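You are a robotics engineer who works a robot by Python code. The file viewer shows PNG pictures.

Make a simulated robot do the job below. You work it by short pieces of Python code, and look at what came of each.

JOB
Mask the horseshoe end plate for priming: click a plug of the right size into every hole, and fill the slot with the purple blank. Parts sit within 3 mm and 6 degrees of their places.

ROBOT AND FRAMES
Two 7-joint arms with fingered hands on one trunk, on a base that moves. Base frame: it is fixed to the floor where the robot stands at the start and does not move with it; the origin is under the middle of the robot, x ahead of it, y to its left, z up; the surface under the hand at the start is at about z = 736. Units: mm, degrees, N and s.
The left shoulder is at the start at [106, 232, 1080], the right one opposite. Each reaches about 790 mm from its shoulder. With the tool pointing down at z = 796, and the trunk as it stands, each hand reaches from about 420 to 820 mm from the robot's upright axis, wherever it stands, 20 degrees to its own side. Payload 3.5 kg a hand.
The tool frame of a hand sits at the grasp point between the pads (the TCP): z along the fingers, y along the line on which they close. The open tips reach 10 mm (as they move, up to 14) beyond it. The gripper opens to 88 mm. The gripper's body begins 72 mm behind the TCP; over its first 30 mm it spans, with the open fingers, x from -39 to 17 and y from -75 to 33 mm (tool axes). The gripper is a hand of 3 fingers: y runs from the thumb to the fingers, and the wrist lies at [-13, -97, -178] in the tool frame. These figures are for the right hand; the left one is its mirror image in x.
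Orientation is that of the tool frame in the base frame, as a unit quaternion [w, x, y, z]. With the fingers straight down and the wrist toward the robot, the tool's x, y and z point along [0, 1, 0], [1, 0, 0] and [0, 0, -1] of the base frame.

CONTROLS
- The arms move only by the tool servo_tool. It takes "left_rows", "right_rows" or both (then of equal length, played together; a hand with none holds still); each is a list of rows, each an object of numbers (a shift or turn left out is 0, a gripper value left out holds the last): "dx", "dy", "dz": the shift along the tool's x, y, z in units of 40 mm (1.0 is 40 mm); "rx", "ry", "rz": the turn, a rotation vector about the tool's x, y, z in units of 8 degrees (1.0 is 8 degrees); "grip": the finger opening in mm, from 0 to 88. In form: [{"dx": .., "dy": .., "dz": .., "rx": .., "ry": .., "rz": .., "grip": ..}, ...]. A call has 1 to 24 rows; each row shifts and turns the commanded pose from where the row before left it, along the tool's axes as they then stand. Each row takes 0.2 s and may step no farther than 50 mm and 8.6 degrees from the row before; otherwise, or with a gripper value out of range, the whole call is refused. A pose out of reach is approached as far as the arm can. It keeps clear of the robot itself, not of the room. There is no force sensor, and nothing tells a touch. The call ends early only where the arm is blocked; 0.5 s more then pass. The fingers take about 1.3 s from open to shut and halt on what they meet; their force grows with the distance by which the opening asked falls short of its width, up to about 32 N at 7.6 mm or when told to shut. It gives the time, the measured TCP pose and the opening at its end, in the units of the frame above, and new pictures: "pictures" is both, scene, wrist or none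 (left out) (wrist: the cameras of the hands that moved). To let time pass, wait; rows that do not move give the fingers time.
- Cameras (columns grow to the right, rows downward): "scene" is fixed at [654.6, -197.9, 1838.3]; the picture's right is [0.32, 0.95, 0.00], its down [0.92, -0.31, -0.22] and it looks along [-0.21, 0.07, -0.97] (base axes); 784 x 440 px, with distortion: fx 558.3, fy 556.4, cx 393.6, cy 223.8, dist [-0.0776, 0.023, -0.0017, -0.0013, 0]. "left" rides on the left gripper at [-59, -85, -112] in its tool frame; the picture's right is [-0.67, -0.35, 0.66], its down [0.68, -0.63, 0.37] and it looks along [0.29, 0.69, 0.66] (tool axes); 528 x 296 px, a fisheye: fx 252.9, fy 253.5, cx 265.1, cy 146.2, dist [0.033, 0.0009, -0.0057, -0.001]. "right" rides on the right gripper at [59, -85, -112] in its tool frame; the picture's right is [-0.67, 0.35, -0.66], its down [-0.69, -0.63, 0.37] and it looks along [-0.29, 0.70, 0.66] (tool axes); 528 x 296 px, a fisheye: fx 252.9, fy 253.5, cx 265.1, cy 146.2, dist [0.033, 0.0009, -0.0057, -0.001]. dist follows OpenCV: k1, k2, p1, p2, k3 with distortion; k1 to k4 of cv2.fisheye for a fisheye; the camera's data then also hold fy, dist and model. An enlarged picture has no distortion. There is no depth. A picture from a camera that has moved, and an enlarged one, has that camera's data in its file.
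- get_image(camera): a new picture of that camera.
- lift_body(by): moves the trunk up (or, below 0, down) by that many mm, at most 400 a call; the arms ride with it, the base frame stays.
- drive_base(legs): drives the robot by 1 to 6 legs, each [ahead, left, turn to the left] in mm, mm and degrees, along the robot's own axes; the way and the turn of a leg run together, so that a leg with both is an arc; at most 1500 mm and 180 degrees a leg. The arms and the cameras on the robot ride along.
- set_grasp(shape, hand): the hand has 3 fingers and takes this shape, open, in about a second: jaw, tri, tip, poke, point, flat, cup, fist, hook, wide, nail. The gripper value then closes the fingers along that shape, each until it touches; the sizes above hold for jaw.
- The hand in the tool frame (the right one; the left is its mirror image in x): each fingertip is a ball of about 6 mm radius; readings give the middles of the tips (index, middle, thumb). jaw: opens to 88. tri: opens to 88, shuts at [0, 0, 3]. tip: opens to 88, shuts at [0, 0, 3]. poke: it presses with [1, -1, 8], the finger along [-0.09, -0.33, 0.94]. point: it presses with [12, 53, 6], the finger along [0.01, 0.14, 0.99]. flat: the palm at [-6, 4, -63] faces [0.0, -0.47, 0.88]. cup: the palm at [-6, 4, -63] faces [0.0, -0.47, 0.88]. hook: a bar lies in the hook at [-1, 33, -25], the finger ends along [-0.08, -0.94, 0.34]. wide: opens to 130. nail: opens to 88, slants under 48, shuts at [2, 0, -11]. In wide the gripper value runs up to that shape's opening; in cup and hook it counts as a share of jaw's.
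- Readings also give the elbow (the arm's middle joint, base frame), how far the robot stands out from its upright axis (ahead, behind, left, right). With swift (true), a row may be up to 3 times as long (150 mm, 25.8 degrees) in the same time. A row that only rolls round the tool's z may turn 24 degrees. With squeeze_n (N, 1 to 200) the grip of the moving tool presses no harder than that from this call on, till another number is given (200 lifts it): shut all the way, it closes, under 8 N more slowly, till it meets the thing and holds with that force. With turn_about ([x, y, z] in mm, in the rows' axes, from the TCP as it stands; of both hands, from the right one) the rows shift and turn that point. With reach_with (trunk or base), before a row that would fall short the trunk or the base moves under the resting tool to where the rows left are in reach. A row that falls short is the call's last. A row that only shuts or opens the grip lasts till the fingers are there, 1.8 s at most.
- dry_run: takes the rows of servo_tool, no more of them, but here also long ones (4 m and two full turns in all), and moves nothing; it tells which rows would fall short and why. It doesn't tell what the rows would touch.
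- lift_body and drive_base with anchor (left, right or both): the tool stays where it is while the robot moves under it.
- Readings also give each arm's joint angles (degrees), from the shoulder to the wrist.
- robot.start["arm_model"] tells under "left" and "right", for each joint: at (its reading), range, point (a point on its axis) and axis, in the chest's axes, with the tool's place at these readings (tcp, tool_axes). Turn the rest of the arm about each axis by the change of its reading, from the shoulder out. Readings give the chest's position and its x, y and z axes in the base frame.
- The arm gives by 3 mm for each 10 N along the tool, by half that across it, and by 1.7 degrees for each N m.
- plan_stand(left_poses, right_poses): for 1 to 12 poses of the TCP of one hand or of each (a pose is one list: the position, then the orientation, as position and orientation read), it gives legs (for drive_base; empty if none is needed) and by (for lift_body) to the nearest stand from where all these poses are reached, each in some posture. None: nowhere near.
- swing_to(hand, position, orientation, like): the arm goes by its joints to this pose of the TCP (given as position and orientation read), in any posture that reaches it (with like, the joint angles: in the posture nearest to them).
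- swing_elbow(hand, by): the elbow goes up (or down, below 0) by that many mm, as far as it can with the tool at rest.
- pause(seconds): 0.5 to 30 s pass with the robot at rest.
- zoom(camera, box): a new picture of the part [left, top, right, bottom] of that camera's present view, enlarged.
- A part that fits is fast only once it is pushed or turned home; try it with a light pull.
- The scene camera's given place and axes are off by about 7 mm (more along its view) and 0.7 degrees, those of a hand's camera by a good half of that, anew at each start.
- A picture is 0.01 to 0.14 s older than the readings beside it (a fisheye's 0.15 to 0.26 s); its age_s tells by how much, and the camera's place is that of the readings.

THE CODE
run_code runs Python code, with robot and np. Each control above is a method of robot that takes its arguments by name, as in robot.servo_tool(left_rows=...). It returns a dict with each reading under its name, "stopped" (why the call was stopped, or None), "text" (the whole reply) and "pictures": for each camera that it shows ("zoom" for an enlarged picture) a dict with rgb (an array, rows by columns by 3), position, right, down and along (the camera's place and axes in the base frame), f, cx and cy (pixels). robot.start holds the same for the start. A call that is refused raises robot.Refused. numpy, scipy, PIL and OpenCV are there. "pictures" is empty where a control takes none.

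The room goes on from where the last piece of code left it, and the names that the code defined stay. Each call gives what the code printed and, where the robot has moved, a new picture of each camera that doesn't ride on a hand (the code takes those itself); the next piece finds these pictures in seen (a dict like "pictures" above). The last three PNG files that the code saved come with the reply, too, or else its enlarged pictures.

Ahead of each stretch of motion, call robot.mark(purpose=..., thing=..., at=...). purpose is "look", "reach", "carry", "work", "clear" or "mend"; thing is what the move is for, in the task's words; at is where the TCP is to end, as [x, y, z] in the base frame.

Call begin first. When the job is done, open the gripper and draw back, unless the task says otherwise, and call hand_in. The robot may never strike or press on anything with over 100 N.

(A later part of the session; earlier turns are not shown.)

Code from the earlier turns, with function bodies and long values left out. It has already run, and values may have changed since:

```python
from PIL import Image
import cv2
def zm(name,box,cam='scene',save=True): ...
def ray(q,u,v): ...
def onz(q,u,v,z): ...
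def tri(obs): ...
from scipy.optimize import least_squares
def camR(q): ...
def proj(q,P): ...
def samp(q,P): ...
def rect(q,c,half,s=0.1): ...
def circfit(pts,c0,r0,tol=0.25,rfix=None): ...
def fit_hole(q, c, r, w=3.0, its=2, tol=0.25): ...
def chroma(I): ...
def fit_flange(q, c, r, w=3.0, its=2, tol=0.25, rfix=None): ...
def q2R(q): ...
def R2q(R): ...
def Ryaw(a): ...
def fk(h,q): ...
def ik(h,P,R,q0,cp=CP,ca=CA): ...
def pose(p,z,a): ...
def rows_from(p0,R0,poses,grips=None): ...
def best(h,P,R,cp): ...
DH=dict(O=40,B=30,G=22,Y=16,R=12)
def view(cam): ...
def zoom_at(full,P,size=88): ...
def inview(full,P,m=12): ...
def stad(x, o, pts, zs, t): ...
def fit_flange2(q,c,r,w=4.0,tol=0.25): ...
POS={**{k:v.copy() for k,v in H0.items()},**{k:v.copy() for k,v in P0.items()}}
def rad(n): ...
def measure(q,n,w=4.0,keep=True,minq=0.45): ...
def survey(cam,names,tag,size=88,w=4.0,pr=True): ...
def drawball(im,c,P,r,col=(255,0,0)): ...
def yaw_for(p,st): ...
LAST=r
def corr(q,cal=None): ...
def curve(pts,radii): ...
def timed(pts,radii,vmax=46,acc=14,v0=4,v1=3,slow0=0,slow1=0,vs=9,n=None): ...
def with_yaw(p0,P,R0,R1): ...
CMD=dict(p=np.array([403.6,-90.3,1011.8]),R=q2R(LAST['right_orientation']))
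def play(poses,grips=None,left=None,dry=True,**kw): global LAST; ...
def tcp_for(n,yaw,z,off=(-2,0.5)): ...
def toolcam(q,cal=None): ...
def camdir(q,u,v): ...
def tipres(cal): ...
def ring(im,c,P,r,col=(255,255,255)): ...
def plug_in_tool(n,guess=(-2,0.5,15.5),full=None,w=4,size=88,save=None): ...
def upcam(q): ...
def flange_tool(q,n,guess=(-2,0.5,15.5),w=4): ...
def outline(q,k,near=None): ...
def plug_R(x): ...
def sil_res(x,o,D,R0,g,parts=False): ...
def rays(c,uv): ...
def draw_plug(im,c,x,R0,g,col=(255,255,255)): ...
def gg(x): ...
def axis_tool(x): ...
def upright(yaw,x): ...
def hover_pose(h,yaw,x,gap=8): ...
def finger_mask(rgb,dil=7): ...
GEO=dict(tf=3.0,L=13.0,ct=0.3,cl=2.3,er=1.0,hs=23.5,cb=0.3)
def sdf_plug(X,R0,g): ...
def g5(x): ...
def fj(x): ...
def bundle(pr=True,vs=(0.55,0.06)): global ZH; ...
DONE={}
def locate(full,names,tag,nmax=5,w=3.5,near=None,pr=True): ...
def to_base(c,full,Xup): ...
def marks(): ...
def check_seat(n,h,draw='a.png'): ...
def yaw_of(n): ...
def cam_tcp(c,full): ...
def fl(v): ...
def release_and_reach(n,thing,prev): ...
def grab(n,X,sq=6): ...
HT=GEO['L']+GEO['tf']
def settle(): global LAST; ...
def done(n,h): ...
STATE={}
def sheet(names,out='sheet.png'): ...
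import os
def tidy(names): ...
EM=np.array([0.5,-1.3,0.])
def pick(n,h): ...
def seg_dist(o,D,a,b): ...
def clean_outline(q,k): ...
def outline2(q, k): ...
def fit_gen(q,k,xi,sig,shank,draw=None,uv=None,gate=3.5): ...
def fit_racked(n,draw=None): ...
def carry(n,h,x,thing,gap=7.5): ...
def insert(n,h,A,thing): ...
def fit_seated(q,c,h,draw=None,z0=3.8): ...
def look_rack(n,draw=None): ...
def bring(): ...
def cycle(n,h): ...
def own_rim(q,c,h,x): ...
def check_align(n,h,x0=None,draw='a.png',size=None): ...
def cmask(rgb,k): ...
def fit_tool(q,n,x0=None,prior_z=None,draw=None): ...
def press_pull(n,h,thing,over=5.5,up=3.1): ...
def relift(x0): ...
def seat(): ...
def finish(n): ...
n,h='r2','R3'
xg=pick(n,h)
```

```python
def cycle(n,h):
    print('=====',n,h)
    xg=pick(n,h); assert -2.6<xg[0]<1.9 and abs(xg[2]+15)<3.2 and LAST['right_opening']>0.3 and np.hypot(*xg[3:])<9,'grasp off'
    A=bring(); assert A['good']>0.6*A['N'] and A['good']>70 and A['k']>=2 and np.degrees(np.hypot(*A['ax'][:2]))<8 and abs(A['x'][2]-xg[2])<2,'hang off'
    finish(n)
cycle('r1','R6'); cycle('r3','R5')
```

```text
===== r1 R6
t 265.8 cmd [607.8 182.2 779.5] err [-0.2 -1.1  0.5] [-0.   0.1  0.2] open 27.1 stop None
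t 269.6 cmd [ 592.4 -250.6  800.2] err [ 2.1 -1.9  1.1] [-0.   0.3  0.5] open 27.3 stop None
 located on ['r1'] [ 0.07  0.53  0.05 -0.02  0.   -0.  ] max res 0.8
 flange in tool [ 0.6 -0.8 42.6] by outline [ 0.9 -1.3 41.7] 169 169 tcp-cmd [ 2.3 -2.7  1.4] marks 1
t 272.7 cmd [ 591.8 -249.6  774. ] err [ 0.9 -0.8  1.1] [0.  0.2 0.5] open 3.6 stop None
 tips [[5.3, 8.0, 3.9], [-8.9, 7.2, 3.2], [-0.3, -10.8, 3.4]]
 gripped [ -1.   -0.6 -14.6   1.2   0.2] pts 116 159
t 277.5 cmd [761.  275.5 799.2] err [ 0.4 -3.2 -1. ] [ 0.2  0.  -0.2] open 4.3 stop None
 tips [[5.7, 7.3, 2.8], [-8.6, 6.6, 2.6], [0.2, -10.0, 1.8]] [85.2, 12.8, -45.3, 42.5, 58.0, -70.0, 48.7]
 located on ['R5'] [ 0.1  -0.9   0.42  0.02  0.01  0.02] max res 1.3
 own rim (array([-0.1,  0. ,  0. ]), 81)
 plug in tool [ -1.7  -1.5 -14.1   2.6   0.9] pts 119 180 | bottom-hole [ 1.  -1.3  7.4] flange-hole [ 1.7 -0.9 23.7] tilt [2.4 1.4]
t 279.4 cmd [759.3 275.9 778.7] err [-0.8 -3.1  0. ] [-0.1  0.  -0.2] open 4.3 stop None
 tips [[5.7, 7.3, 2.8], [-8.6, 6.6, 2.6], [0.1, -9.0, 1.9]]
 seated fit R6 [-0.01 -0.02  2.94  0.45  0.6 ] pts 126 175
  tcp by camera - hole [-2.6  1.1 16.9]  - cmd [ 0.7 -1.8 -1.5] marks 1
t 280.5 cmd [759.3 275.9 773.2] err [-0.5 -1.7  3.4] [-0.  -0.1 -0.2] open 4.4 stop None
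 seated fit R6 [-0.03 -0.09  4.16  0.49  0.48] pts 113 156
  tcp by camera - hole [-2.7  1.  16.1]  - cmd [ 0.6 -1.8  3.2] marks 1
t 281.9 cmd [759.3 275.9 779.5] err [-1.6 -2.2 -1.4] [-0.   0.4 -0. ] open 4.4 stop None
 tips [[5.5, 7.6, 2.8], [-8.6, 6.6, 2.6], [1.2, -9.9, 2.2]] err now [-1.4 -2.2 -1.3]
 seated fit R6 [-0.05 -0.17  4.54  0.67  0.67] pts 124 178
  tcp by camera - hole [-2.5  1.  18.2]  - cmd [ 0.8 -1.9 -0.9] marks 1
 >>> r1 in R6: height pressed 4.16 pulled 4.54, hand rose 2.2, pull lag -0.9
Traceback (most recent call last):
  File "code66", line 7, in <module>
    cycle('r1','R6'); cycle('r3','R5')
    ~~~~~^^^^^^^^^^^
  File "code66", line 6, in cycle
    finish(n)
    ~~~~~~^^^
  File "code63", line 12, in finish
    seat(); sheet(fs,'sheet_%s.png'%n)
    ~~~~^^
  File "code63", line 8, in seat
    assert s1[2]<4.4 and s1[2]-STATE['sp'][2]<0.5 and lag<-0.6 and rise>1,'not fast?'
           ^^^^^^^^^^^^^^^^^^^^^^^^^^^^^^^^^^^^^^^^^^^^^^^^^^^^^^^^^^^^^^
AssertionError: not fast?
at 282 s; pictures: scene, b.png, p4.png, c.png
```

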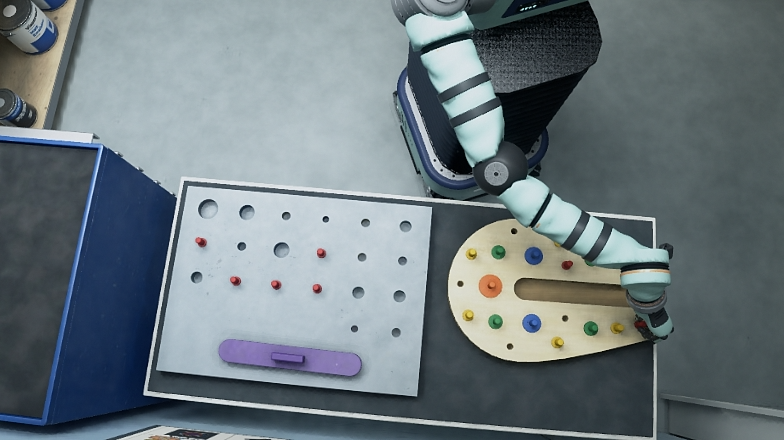

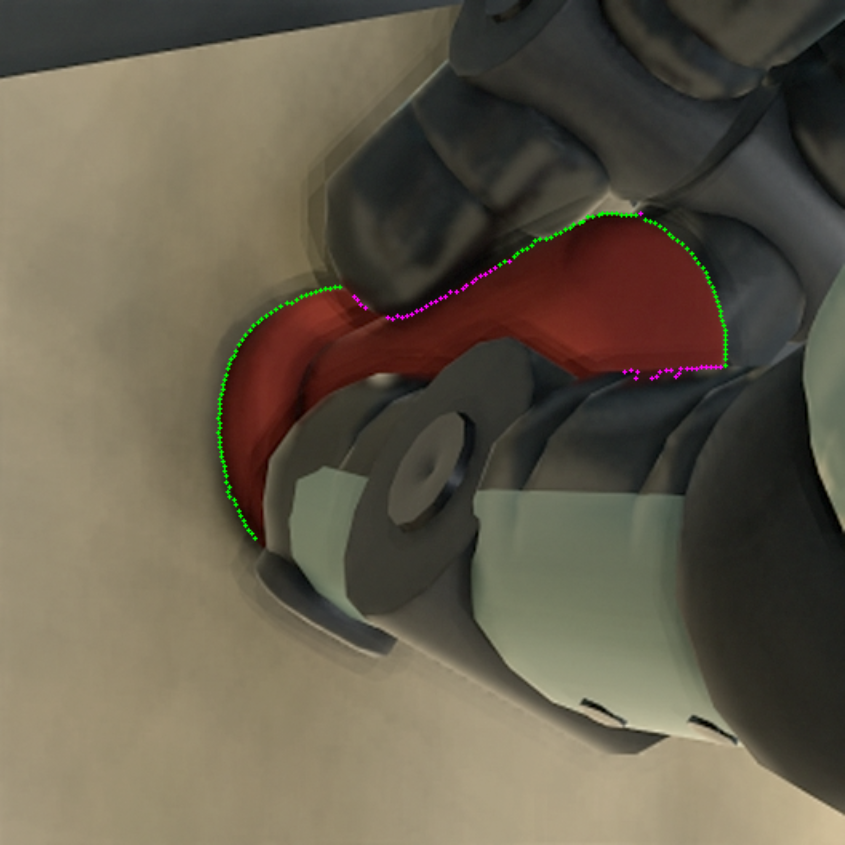

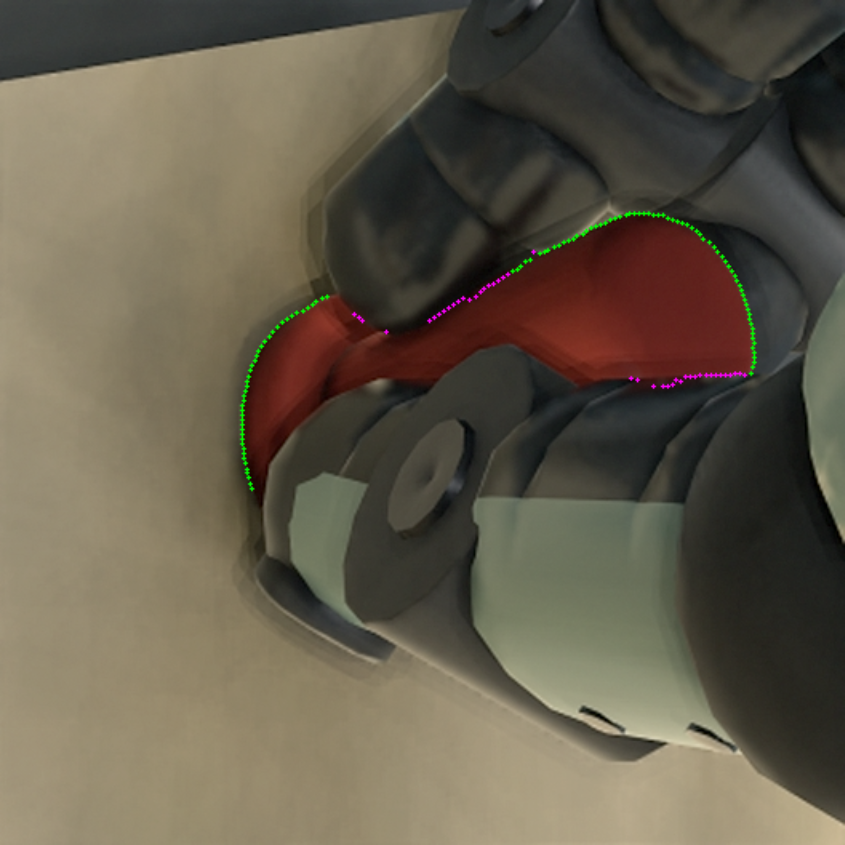

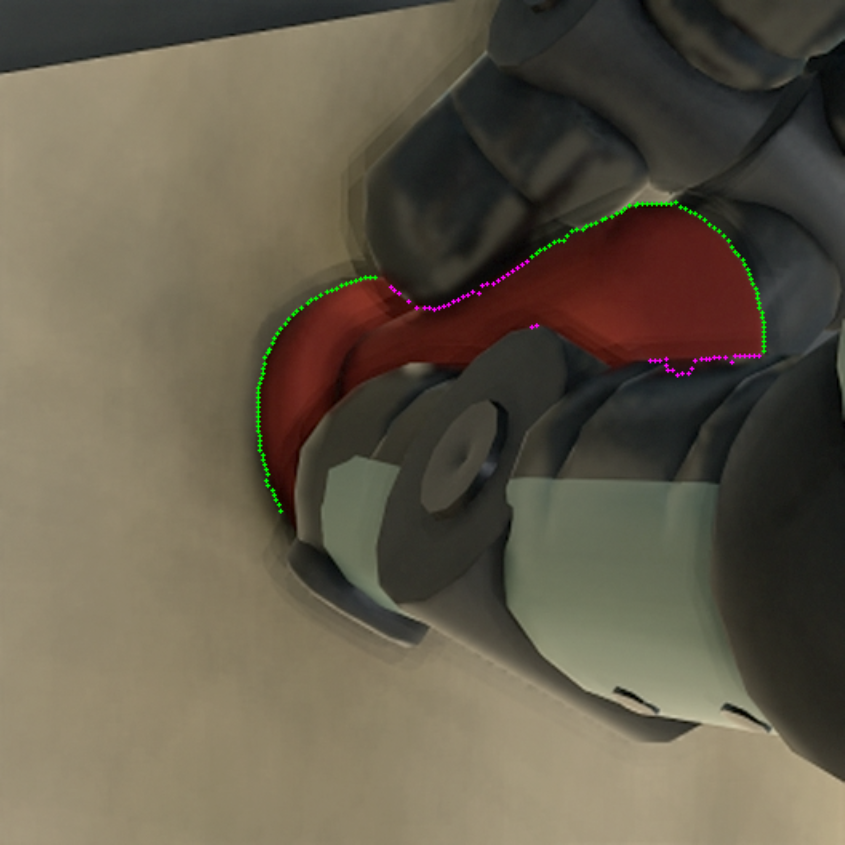

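```python
def scene_height(h,fs,draw=None):
    k=h[0].lower(); R0=DH[h[0]]/2; q=zoom_at(fs,POS[h]+[0,0,10],60); c=corr(q); uv,bg=outline(q,k)
    uv=uv[(bg.sum(1)>170)&(bg[:,0]>bg[:,2]+8)]; D=rays(c,uv); o=np.tile(c['position'],(len(D),1)); g={**GEO,'L':0.01,'cl':0.3,'ct':0.3}
    keep=np.abs(sil_res(np.r_[POS[h]+[0,0,3.8],0,0],o,D,R0,g))<2.5; uv,D,o=uv[keep],D[keep],o[keep]
    if len(uv)<15: return None
    x=POS[h][:2].copy()
    for fsc in (0.5,0.12): x=least_squares(lambda a:sil_res(np.r_[a,POS[h][2]+3.8,0,0],o,D,R0,g),x,loss='cauchy',f_scale=fsc).x
    res=sil_res(np.r_[x,POS[h][2]+3.8,0,0],o,D,R0,g); v=(POS[h]-c['position']); par=v[:2]/-v[2]; e=x-POS[h][:2]
    if draw:
        im=q['rgb'].copy()
        for p_,r_ in zip(uv,res): cv2.circle(im,tuple(np.round(p_).astype(int).tolist()),1,(0,255,0) if abs(r_)<0.2 else (255,0,255),-1)
        Image.fromarray(im).save(draw)
    return e,float(e@par/(par@par)),float(np.cross(np.r_[par,0],np.r_[e,0])[2]/np.linalg.norm(par)),int((np.abs(res)<0.2).sum()),len(res)
fs=view('scene')
with np.printoptions(precision=2):
    for h in DONE.keys()|{'R6'}:
        try:
            s=scene_height(h,fs,'a.png' if h=='R6' else None)
            print(h,None if s is None else (s[0],'raised %.2f across %.2f'%s[1:3],s[3:]))
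        except Exception as e: print(h,e)
fl_=view('left'); Image.fromarray(zoom_at(fl_,POS['R6']+[0,0,10],40)['rgb']).save('b2.png')
```

```text
O (array([ 0.69, -0.56]), 'raised -3.43 across -0.52', (241, 288))
B2 (array([ 0.65, -0.34]), 'raised -1.03 across -0.69', (218, 229))
Y6 (array([ 0.42, -0.49]), 'raised -0.96 across -0.52', (126, 144))
R6 (array([ 0.56, -0.44]), 'raised -0.71 across -0.64', (31, 32))
R3 (array([ 0.51, -0.64]), 'raised -1.99 across -0.42', (112, 112))
Y1 (array([ 0.79, -0.52]), 'raised -3.83 across -0.38', (108, 205))
Y2 (array([ 0.75, -0.41]), 'raised -3.45 across -0.69', (87, 198))
B1 (array([ 0.56, -0.62]), 'raised -2.42 across -0.37', (219, 220))
G3 (array([ 0.49, -0.67]), 'raised -1.81 across -0.42', (35, 57))
G1 (array([ 0.62, -0.66]), 'raised -3.26 across -0.29', (172, 172))
Y4 (array([ 0.55, -0.38]), 'raised -0.78 across -0.63', (122, 140))
Y5 need at least one array to concatenate
G2 (array([ 0.78, -0.44]), 'raised -2.21 across -0.79', (174, 176))
G4 (array([ 0.51, -0.36]), 'raised -0.69 across -0.57', (176, 176))
Y3 (array([ 0.16, -0.83]), 'raised -2.32 across 0.06', (21, 38))
at 282 s; pictures: a.png, b2.png
```

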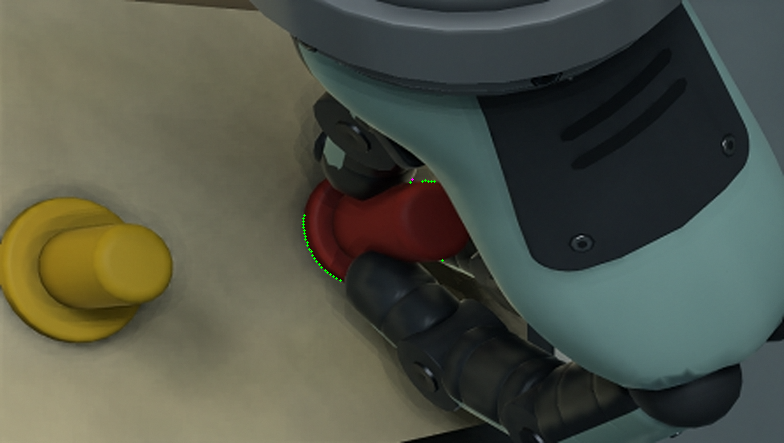

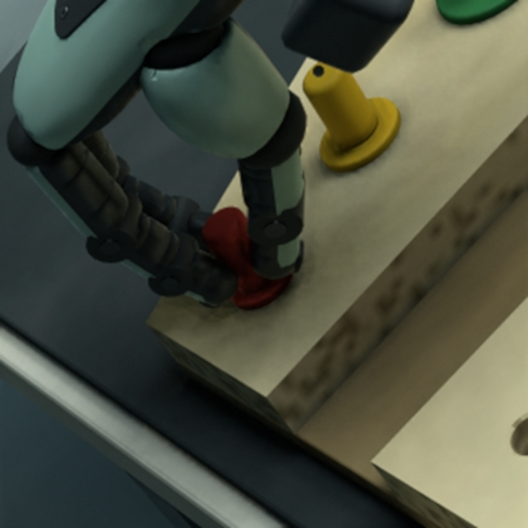

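```python
done('r1','R6')
for a in ['p1.png','p2.png','p3.png','b.png','p4.png','c.png']: os.replace(a,a+'.old')
n,h='r3','R5'
xg=pick(n,h); assert -2.6<xg[0]<1.9 and abs(xg[2]+15)<3.2 and LAST['right_opening']>0.3 and np.hypot(*xg[3:])<9,'grasp off'
A=bring()
fl_=view('left'); Image.fromarray(zoom_at(fl_,POS['R5']+[0,0,15],40)['rgb']).save('b2.png')
fs=view('scene'); Image.fromarray(zoom_at(fs,POS['R5']+[0,0,15],60)['rgb']).save('a.png')
```

```text
t 283.8 cmd [759.3 275.9 779.5] err [-0.8 -2.6 -0.6] [-0.2  0.2 -0. ] open 27.9 stop None
t 288.6 cmd [ 431.3 -268.   799.7] err [-1.8 -2.4  2. ] [0.  0.2 0.2] open 27.9 stop None
 located on ['r3', 'r4'] [ 0.76  0.39  0.33 -0.01  0.01 -0.03] max res 1.1
 flange in tool [ 0.7  2.3 41.9] by outline [ 0.8  2.2 41.8] 179 179 tcp-cmd [-0.4 -2.1  1.2] marks 2
t 291.8 cmd [ 433.  -268.   773.4] err [-0.9 -0.6  0.3] [0.  0.2 0.2] open 6.3 stop None
 tips [[4.7, 6.6, 2.6], [-9.6, 6.3, 2.8], [-0.4, -10.8, 2.1]]
 gripped [ -1.5  -1.1 -13.9   3.2  -1.4] pts 126 150
t 297.0 cmd [660.4 318.1 798.7] err [-0.4 -2.2  2. ] [0.  0.3 0. ] open 5.7 stop None
 tips [[5.0, 6.5, 3.0], [-9.3, 6.1, 3.7], [-0.4, -10.1, 2.3]] [77.7, 18.9, -53.1, 76.5, 59.3, -88.7, 75.8]
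 located on [] [0. 0. 0. 0. 0. 0.] max res 0.0
 own rim (array([ 0.5, -0.6,  0. ]), 76)
 plug in tool [ -2.1  -1.2 -13.4   5.    0.3] pts 114 190 | bottom-hole [-1.5 -0.8  9.3] flange-hole [-0.1 -0.4 25.6] tilt [4.9 1.5]
at 298 s; pictures: scene, p3.png, b2.png, a.png
```

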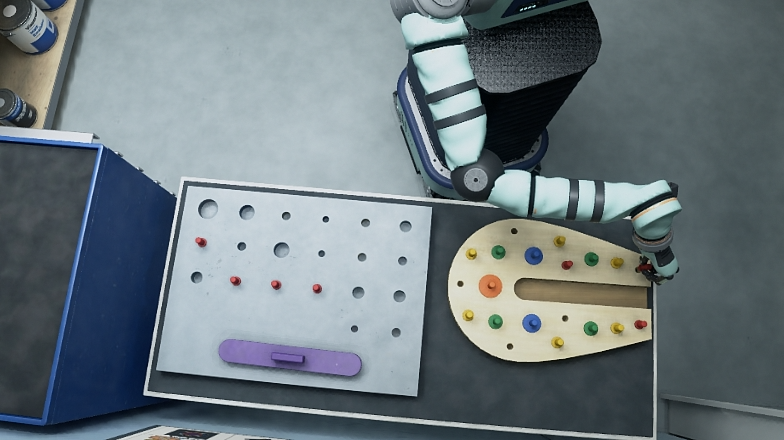

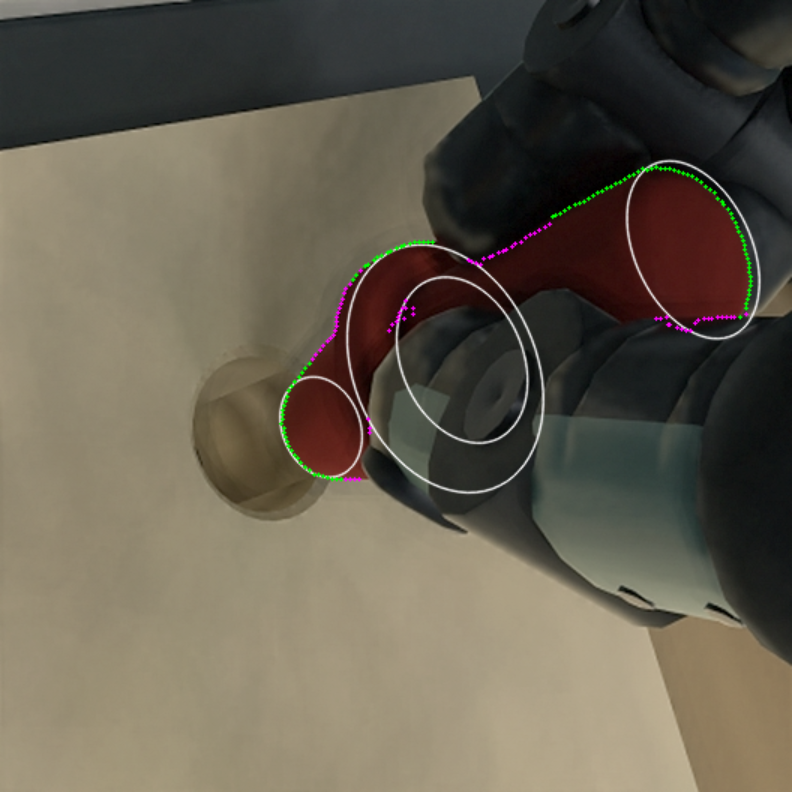

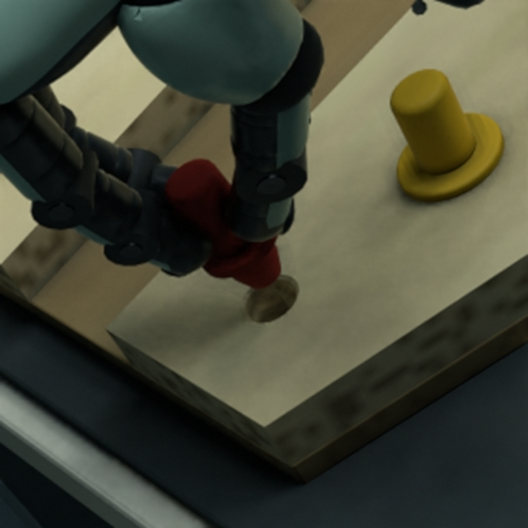

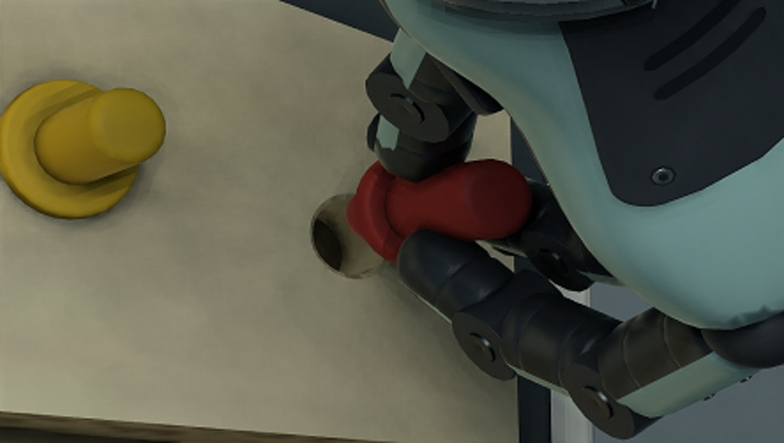

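```python
SOFF=np.array([0.52,-0.55,0])
qs_=zoom_at(fs,POS['R5']+[0,0,15],60); cs=corr(qs_); cs['position']=cs['position']-SOFF
print(fit_hole(cs,POS['R5'],6,w=1.5)[0]-POS['R5'])
uvs,bg=outline(qs_,'r'); Ds=rays(cs,uvs); q=A['q']; cq=dict(q); cq.update({a:A['c'][a] for a in('position','right','down','along')})
uvr=outline2(q,'r'); Dr=rays(cq,uvr); rayh=POS['R5']-cq['position']; rayh/=np.linalg.norm(rayh)
x0=np.r_[POS['R5']+A['top'],-np.degrees(A['ax'][1]),np.degrees(A['ax'][0]),0]; x=x0.copy()
def both(x): return np.r_[sil_res(x[:5],np.tile(cs['position'],(len(Ds),1)),Ds,6,GEO),sil_res(x[:5],np.tile(cq['position']+rayh*x[5],(len(Dr),1)),Dr,6,GEO)]
for fsc in (0.8,0.4,0.15):
    def f(x):
        r=both(x); return np.r_[np.sign(r)*fsc*np.sqrt(np.log1p((r/fsc)**2))/0.35,(x-x0)/[2,2,2,5,5,1]]
    x=least_squares(f,x,x_scale=1).x
res=both(x); ax=plug_R(x)[:,2]; print(x[:3]-POS['R5'],x[:3]-ax*HT-POS['R5'],np.degrees(ax[:2]),x[5],(np.abs(res[:len(Ds)])<0.2).sum(),len(Ds),(np.abs(res[len(Ds):])<0.2).sum(),len(Dr))
im=qs_['rgb'].copy(); draw_plug(im,cs,x,6,GEO); Image.fromarray(im).save('a.png'); XJ=x
```

```text
[-0.5  0.7  0. ]
[-0.9 -0.1 26.1] [-2.3 -0.5  9.9] [5.  1.2] 0.5992403308084562 89 151 115 203
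at 298 s; pictures: a.png
```

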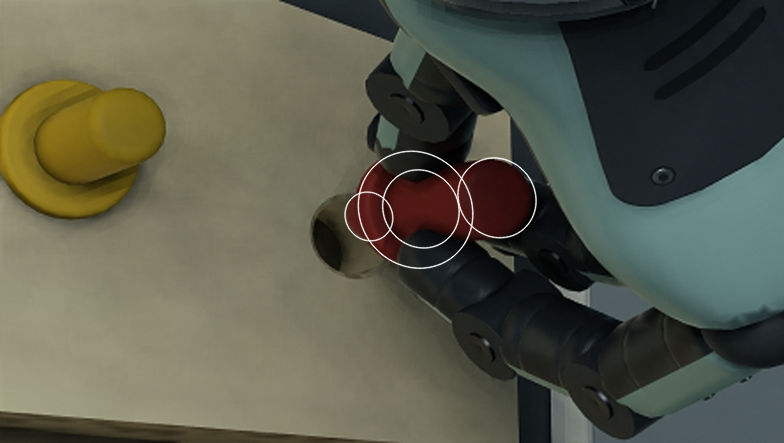

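```python
with np.printoptions(precision=2):
    for hh in ('R0','R1','R2','R4','R5'):
        q_=zoom_at(fs,POS[hh],60); f_=fit_hole(corr(q_),POS[hh],6,w=1.5); print(hh,f_[0]-POS[hh],f_[1],f_[2])
    for hh in ('r4','r5','r7'):
        q_=zoom_at(fs,POS[hh],60); f_=fit_flange2(corr(q_),POS[hh],9,w=2); print(hh,f_[0]-POS[hh],f_[1],f_[2])
    for hh in ('R6','Y5','Y6','R3'): print(hh,scene_height(hh,fs))
```

```text
R0 [ 0.79 -0.49  0.  ] 5.984573196817371 1.0
R1 [ 0.53 -0.59  0.  ] 5.985492959658236 0.8916666666666667
R2 [ 0.77 -0.38  0.  ] 5.986831302150163 0.9666666666666667
R4 [ 0.59 -0.31  0.  ] 5.989159807467635 0.9416666666666667
R5 [-0.    0.12  0.  ] 6.462751272950857 0.5333333333333333
r4 [0.2  0.09 0.  ] 9.014601610543457 0.7833333333333333
r5 [0.11 0.03 0.  ] 9.008338157814004 0.7333333333333333
r7 [0.12 0.04 0.  ] 8.996310123305689 0.8083333333333333
R6 (array([ 0.52, -0.42]), -0.681566763100538, -0.5989949755414256, 139, 139)
Y5 (array([ 0.4 , -0.48]), -1.1315765507865658, -0.3755674375409331, 130, 148)
Y6 (array([ 0.39, -0.47]), -0.9247597215929553, -0.4826951122361294, 134, 149)
R3 (array([ 0.51, -0.63]), -1.9762177152216152, -0.4198016138194661, 127, 127)
at 298 s; pictures: 1008_zoom.png, 1009_zoom.png, 1010_zoom.png
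```

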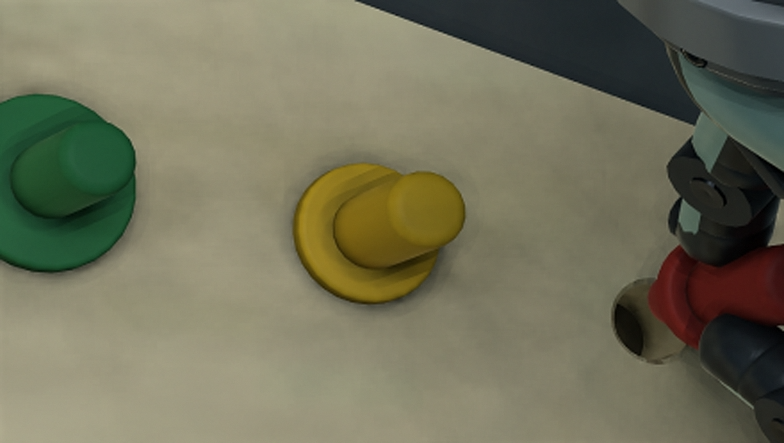

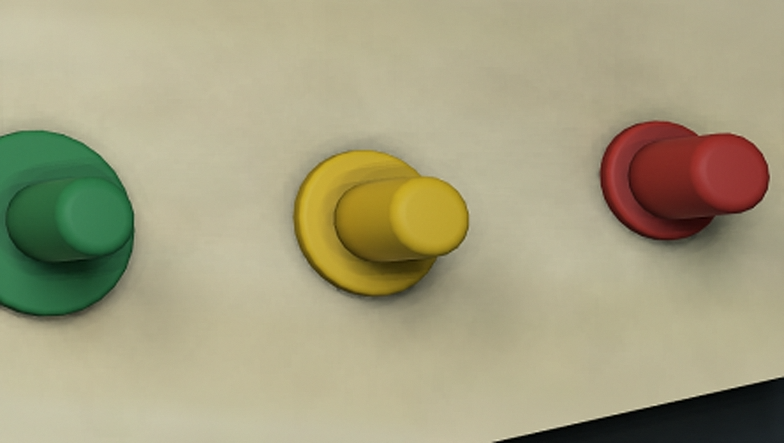

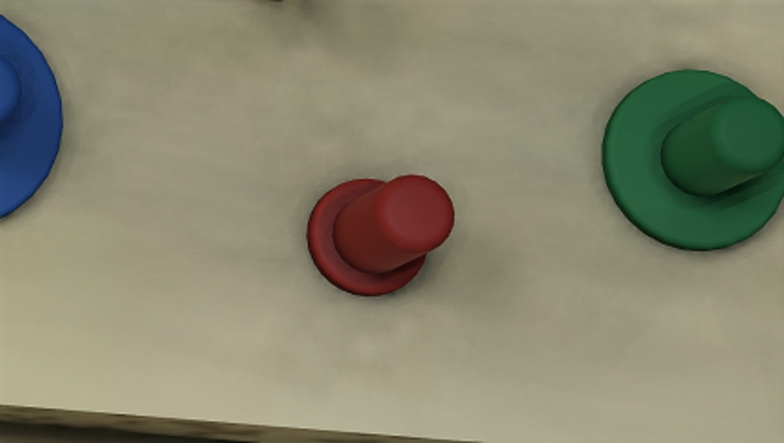

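```python
n,h,thing='r3','R5','red plug'
A2=dict(A); A2['top']=np.array([-0.6,-0.2,25.9]); A2['bot']=np.array([-2.0,-0.6,9.7]); adj=-0.35*(STATE['free']-EM); adj[2]=-0.6*STATE['free'][2]; A2['top']+=adj; A2['bot']+=adj
_cs=check_seat
def check_seat(n,h,draw='a.png'):
    s,t=_cs(n,h,draw)
    if h=='R5':
        with np.printoptions(precision=2): print('  scene:',scene_height(h,view('scene'),'s.png'))
        t=t-[0,0,s[2]-3.8]*np.array([0,0,1]) if s[2]<5.5 else t
    return s,t
s0,t0=insert(n,h,A2,thing)
```

```text
t 298.9 cmd [660.3 317.9 777. ] err [-1.6 -1.7  1.1] [ 0.  -0.  -0.1] open 6.0 stop None
 tips [[5.0, 6.5, 3.0], [-9.3, 6.1, 3.7], [1.2, -9.8, 1.6]]
 seated fit R5 [ 0.01  0.2   4.06 -2.19  2.94] pts 107 167
  tcp by camera - hole [-2.9  2.3 17.8]  - cmd [-0.4 -0.5  1.2] marks 0
  scene: (array([-0.14,  0.32]), 0.6760291030511085, 0.14626387829404672, 37, 50)
at 299 s; pictures: scene, b.png, s.png
```

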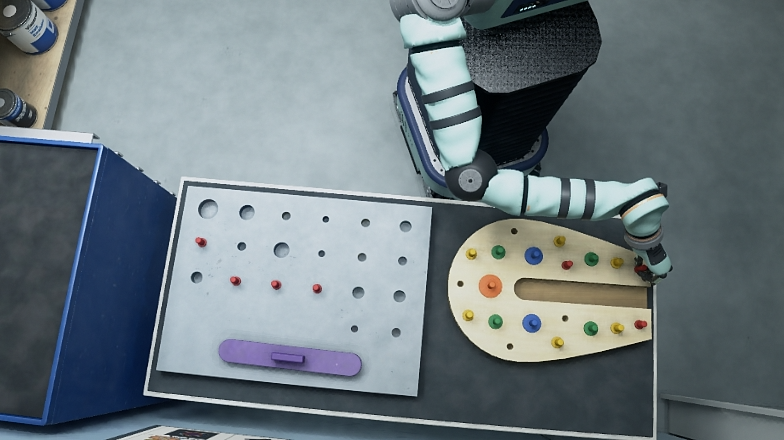

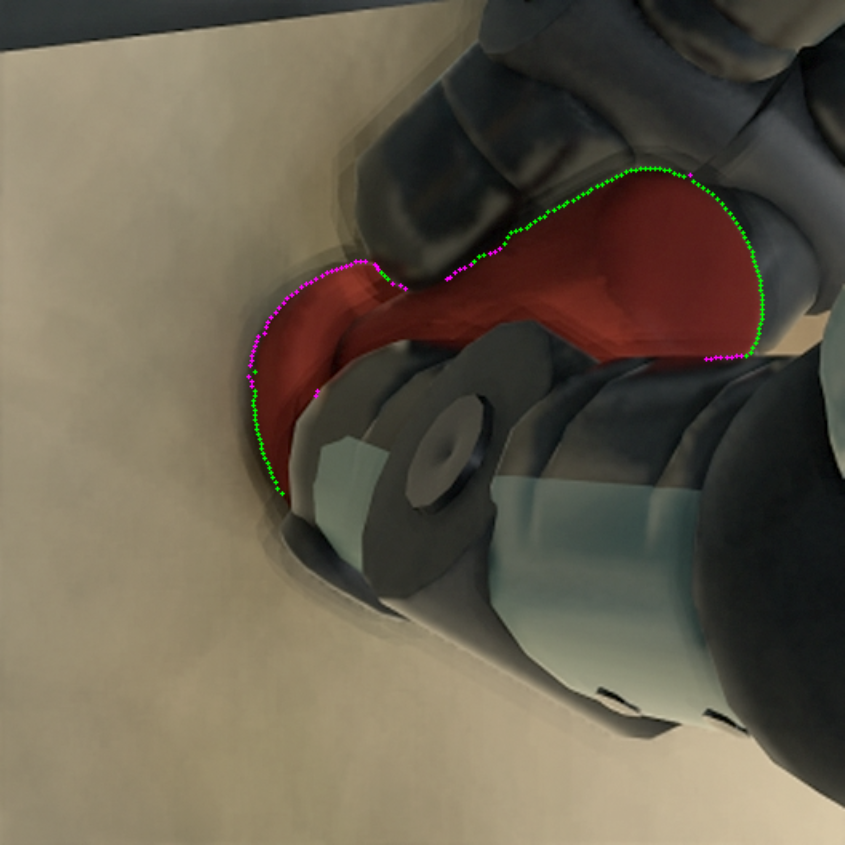

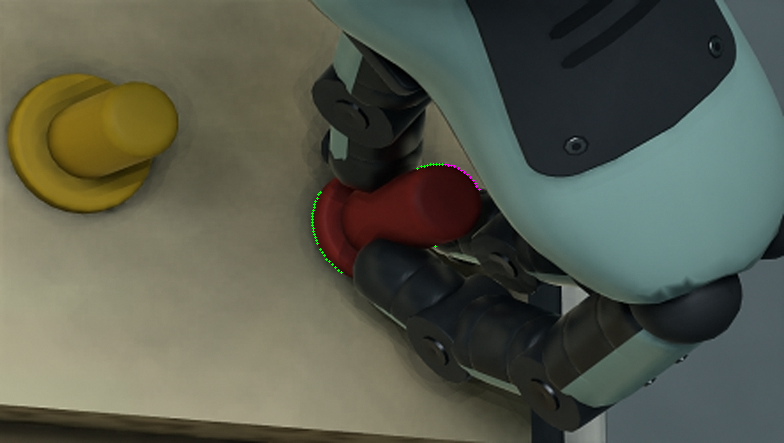

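```python
s1,t1=press_pull(n,h,thing,over=6.5); print(STATE['tp']-POS[h],t1-POS[h],(t1-CMD['p'])[2])
```

```text
t 300.1 cmd [660.3 317.9 770.5] err [-1.9 -1.4  3.6] [-0.3 -0.2  0. ] open 5.0 stop None
 seated fit R5 [-0.03 -0.21  3.92  4.46 -2.69] pts 74 189
  tcp by camera - hole [-3.4 -0.1 14.3]  - cmd [-0.9 -2.9  4.2] marks 0
  scene: (array([ 0.34, -0.52]), -1.097683524496809, -0.33841307665186043, 49, 51)
t 301.2 cmd [660.3 317.9 777.6] err [-0.7 -2.4 -0.7] [-0.1  0.1  0.1] open 4.1 stop None
 tips [[4.8, 6.0, 3.7], [-9.5, 7.2, 3.6], [0.2, -9.7, 2.0]] err now [-0.8 -2.5 -0.5]
 seated fit R5 [-0.05 -0.2   2.54  5.36 -1.96] pts 69 186
  tcp by camera - hole [-4.  -0.5 15.3]  - cmd [-1.5 -3.2 -1.9] marks 0
  scene: (array([ 0.33, -0.52]), -1.0885000166270016, -0.330105337410065, 51, 54)
[-3.4 -0.1 14.2] [-4.  -0.5 16.6] -0.6648779886958209
at 302 s; pictures: scene, p4.png, c.png, s.png
```

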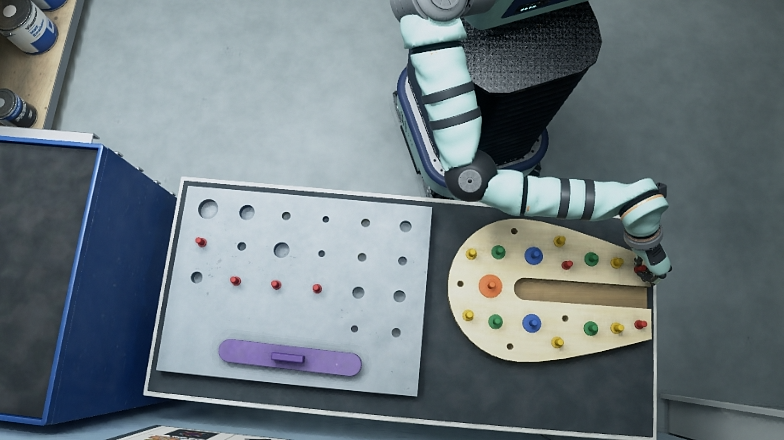

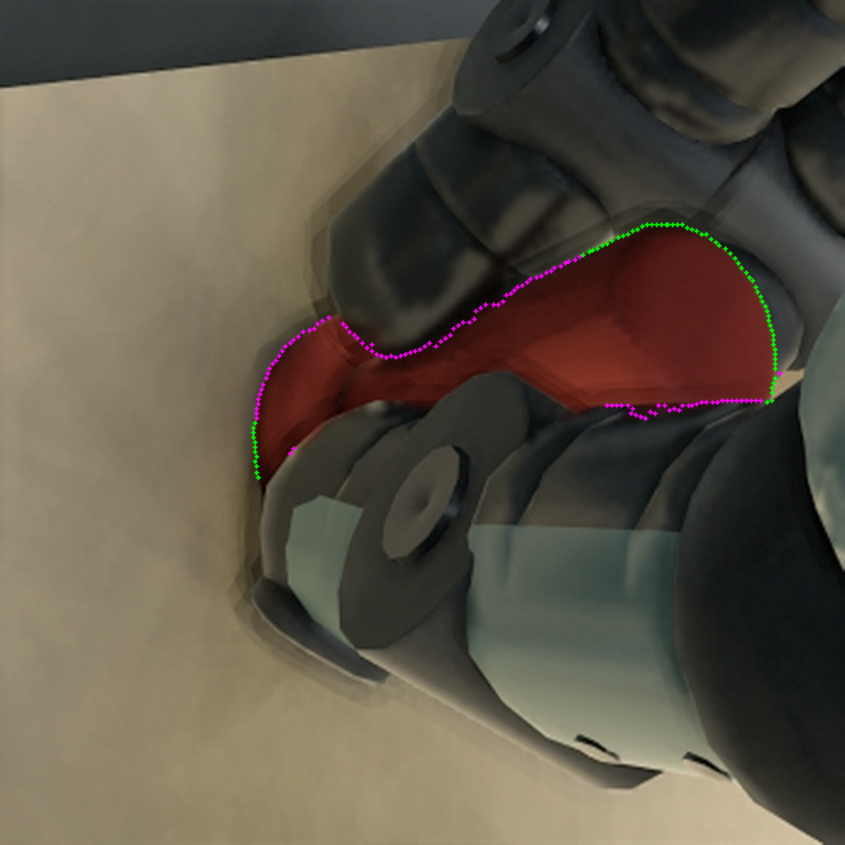

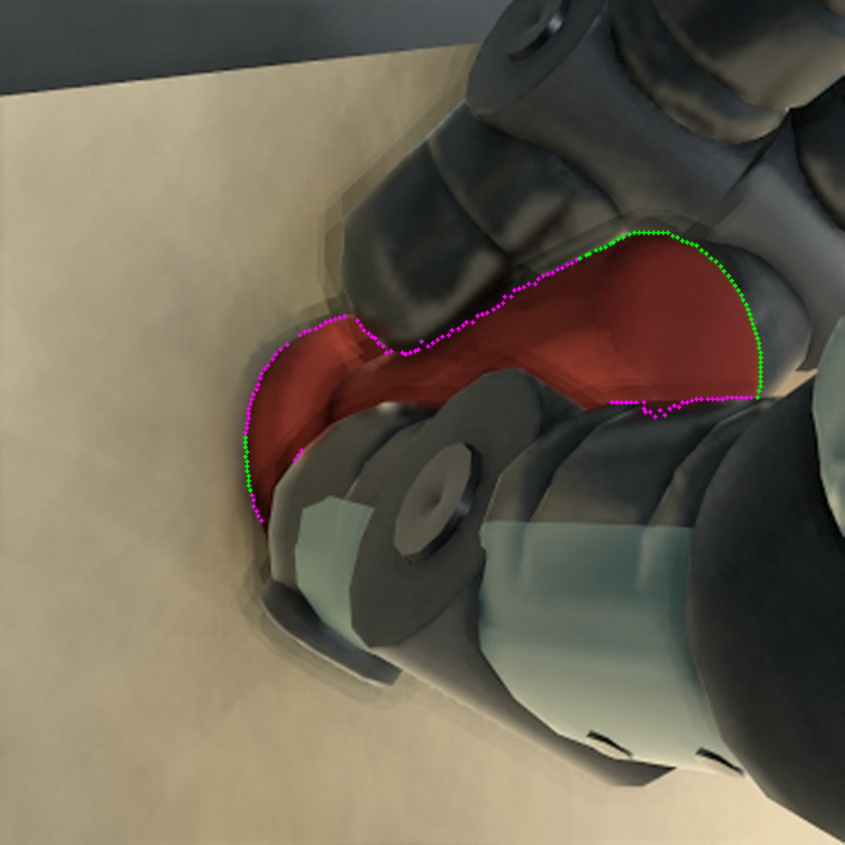

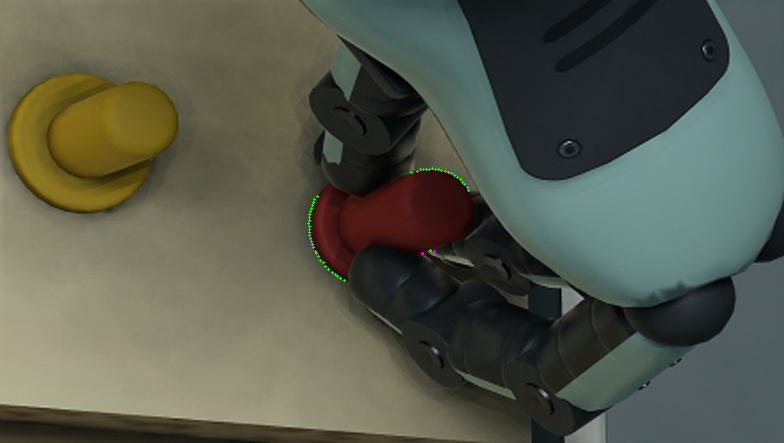

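```python
done('r3','R5'); check_seat=_cs
for a in ['p1.png','p2.png','p3.png','b.png','p4.png','c.png']: os.replace(a,a+'.old')
GOFF=np.array([0.0,0.5,15.5])
cycle('r4','R4'); cycle('r5','R2')
```

```text
===== r4 R4
t 303.1 cmd [660.3 317.9 777.6] err [-1.9 -3.8 -0.4] [-0.1  0.1  0.1] open 27.8 stop None
t 308.0 cmd [ 496.1 -296.1  799.2] err [ 0.4 -1.6 -0.3] [0.1 0.1 0.1] open 27.8 stop None
 located on ['r4', 'r5'] [-1.4   0.58  0.43 -0.   -0.06  0.01] max res 2.0
 flange in tool [-0.2 -0.1 39.4] by outline [-0.  -0.1 39.3] 154 154 tcp-cmd [ 1.9 -2.3 -0.9] marks 2
t 311.1 cmd [ 495.9 -296.3  775.5] err [ 0.4 -0.6  1.3] [0.1 0.1 0.1] open 3.5 stop None
 tips [[5.9, 8.8, 5.1], [-9.1, 4.4, 2.4], [0.2, -10.9, 3.1]]
 gripped [  0.6  -0.9 -15.2   1.    1.5] pts 132 146
t 315.5 cmd [702.4 140.8 799.6] err [-0.3 -1.1  0.6] [-0.2 -0.   0. ] open 4.7 stop None
 tips [[6.1, 9.6, 3.1], [-9.0, 3.4, 3.0], [0.2, -9.8, 2.1]] [68.5, 38.2, -44.2, 83.0, 63.5, -84.7, 65.8]
 located on ['g@G4', 'b@B2', 'y@Y6', 'r@R3', 'g@G3'] [ 0.25  0.81  0.43 -0.05  0.04  0.06] max res 1.2
 own rim (array([ 0.1, -0.2,  0. ]), 74)
 plug in tool [  0.9  -2.1 -14.7   2.5  -0.1] pts 147 179 | bottom-hole [0.  0.6 8.3] flange-hole [ 0.8  0.7 24.6] tilt [2.6 0.4]
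t 317.2 cmd [701.2 139.9 778.8] err [ 0.5 -1.6  1.3] [ 0.2  0.2 -0.1] open 4.8 stop None
 tips [[6.1, 9.6, 3.1], [-9.0, 3.4, 3.0], [0.2, -9.8, 2.1]]
 seated fit R4 [ 0.1   0.32  5.41 -0.3   0.66] pts 155 189
  tcp by camera - hole [-1.9 -1.  19.6]  - cmd [ 1.  -1.1  1.1] marks 5
t 318.5 cmd [701.2 139.9 772.4] err [-0.5 -1.3  3.4] [ 0. -0.  0.] open 4.2 stop None
 seated fit R4 [0.01 0.04 3.88 0.28 0.34] pts 172 209
  tcp by camera - hole [-2.4 -1.3 15.4]  - cmd [ 0.5 -1.5  3.4] marks 5
t 320.0 cmd [701.2 139.9 778.9] err [ 0.4 -2.  -1. ] [0.2 0.2 0.1] open 3.1 stop None
 tips [[5.7, 9.0, 4.5], [-9.3, 1.8, 2.9], [0.0, -9.4, 2.3]] err now [ 0.4 -2.1 -0.6]
 seated fit R4 [-0.    0.05  3.91  0.28  0.23] pts 163 199
  tcp by camera - hole [-2.6 -1.4 17.7]  - cmd [ 0.3 -1.6 -0.9] marks 5
 >>> r4 in R4: height pressed 3.88 pulled 3.91, hand rose 2.2, pull lag -0.9
===== r5 R2
t 321.8 cmd [701.2 139.9 778.9] err [-0.6 -1.2  1.5] [ 0.3 -0.1  0. ] open 26.7 stop None
t 326.3 cmd [ 464.1 -369.6  799.4] err [ 2.8 -1.   2.2] [0.3 0.  0.3] open 27.0 stop None
 located on ['r5', 'r6'] [ 1.16  0.73  0.25 -0.01  0.04 -0.03] max res 1.7
 flange in tool [-0.7 -1.1 41.1] by outline [-0.5 -1.2 41. ] 156 156 tcp-cmd [ 3.2 -2.5  0.6] marks 2
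t 329.2 cmd [ 463.2 -369.7  773.9] err [ 1.2 -2.   1.3] [0.3 0.2 0.3] open 2.2 stop None
 tips [[5.1, 9.5, 3.8], [-10.8, 4.8, 4.3], [-0.7, -11.1, 2.7]]
 gripped [  0.8  -0.6 -14.5   1.8  -0.8] pts 131 156
t 334.1 cmd [718.1  19.7 798.8] err [ 2.2 -3.1 -0.3] [-0.   0.3  0.3] open 1.1 stop None
 tips [[5.1, 9.5, 3.8], [-10.0, 6.8, 2.7], [-0.7, -9.6, 3.3]] [63.8, 48.7, -38.5, 79.6, 67.0, -78.8, 57.4]
 located on ['g@G2', 'b@B2', 'y@Y4', 'r@R4', 'g@G4'] [ 0.2   0.41  0.7  -0.04  0.03  0.02] max res 1.0
 own rim (array([ 0.2, -0.2,  0. ]), 92)
 plug in tool [ -0.8  -1.2 -14.1   2.9   3.9] pts 139 167 | bottom-hole [ 1.4 -4.2  7.7] flange-hole [ 2.3 -3.1 23.9] tilt [3. 4.]
t 336.2 cmd [716.   21.5 778.5] err [ 0.3 -1.9  3.2] [0.  0.2 0.3] open 1.4 stop None
 tips [[5.6, 8.6, 4.5], [-10.0, 6.8, 2.7], [-0.7, -9.6, 3.3]]
 seated fit R2 [-0.03 -0.03  3.94  0.43  0.42] pts 157 188
  tcp by camera - hole [-2.2  0.2 18.8]  - cmd [ 1.3 -2.4  0.7] marks 5
t 337.3 cmd [716.   21.5 773. ] err [ 0.2 -2.4  4.7] [ 0.  -0.1  0.2] open 1.7 stop None
 seated fit R2 [0.   0.02 3.85 0.14 0.22] pts 154 191
  tcp by camera - hole [-2.4  0.4 17.1]  - cmd [ 1.  -2.2  4.5] marks 4
t 338.6 cmd [716.   21.5 780.5] err [ 1.1 -1.6 -1.1] [0.  0.2 0.2] open 1.6 stop None
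 tips [[5.6, 8.6, 4.5], [-10.0, 6.8, 2.7], [-0.7, -9.6, 3.3]] err now [ 1.2 -1.7 -0.9]
 seated fit R2 [-0.01 -0.    3.89  0.31 -0.04] pts 157 187
  tcp by camera - hole [-2.3  0.3 18.9]  - cmd [ 1.2 -2.3 -1.2] marks 5
 >>> r5 in R2: height pressed 3.85 pulled 3.89, hand rose 1.9, pull lag -1.2
at 339 s; pictures: scene, sheet_r4.png, sheet_r5.png
```

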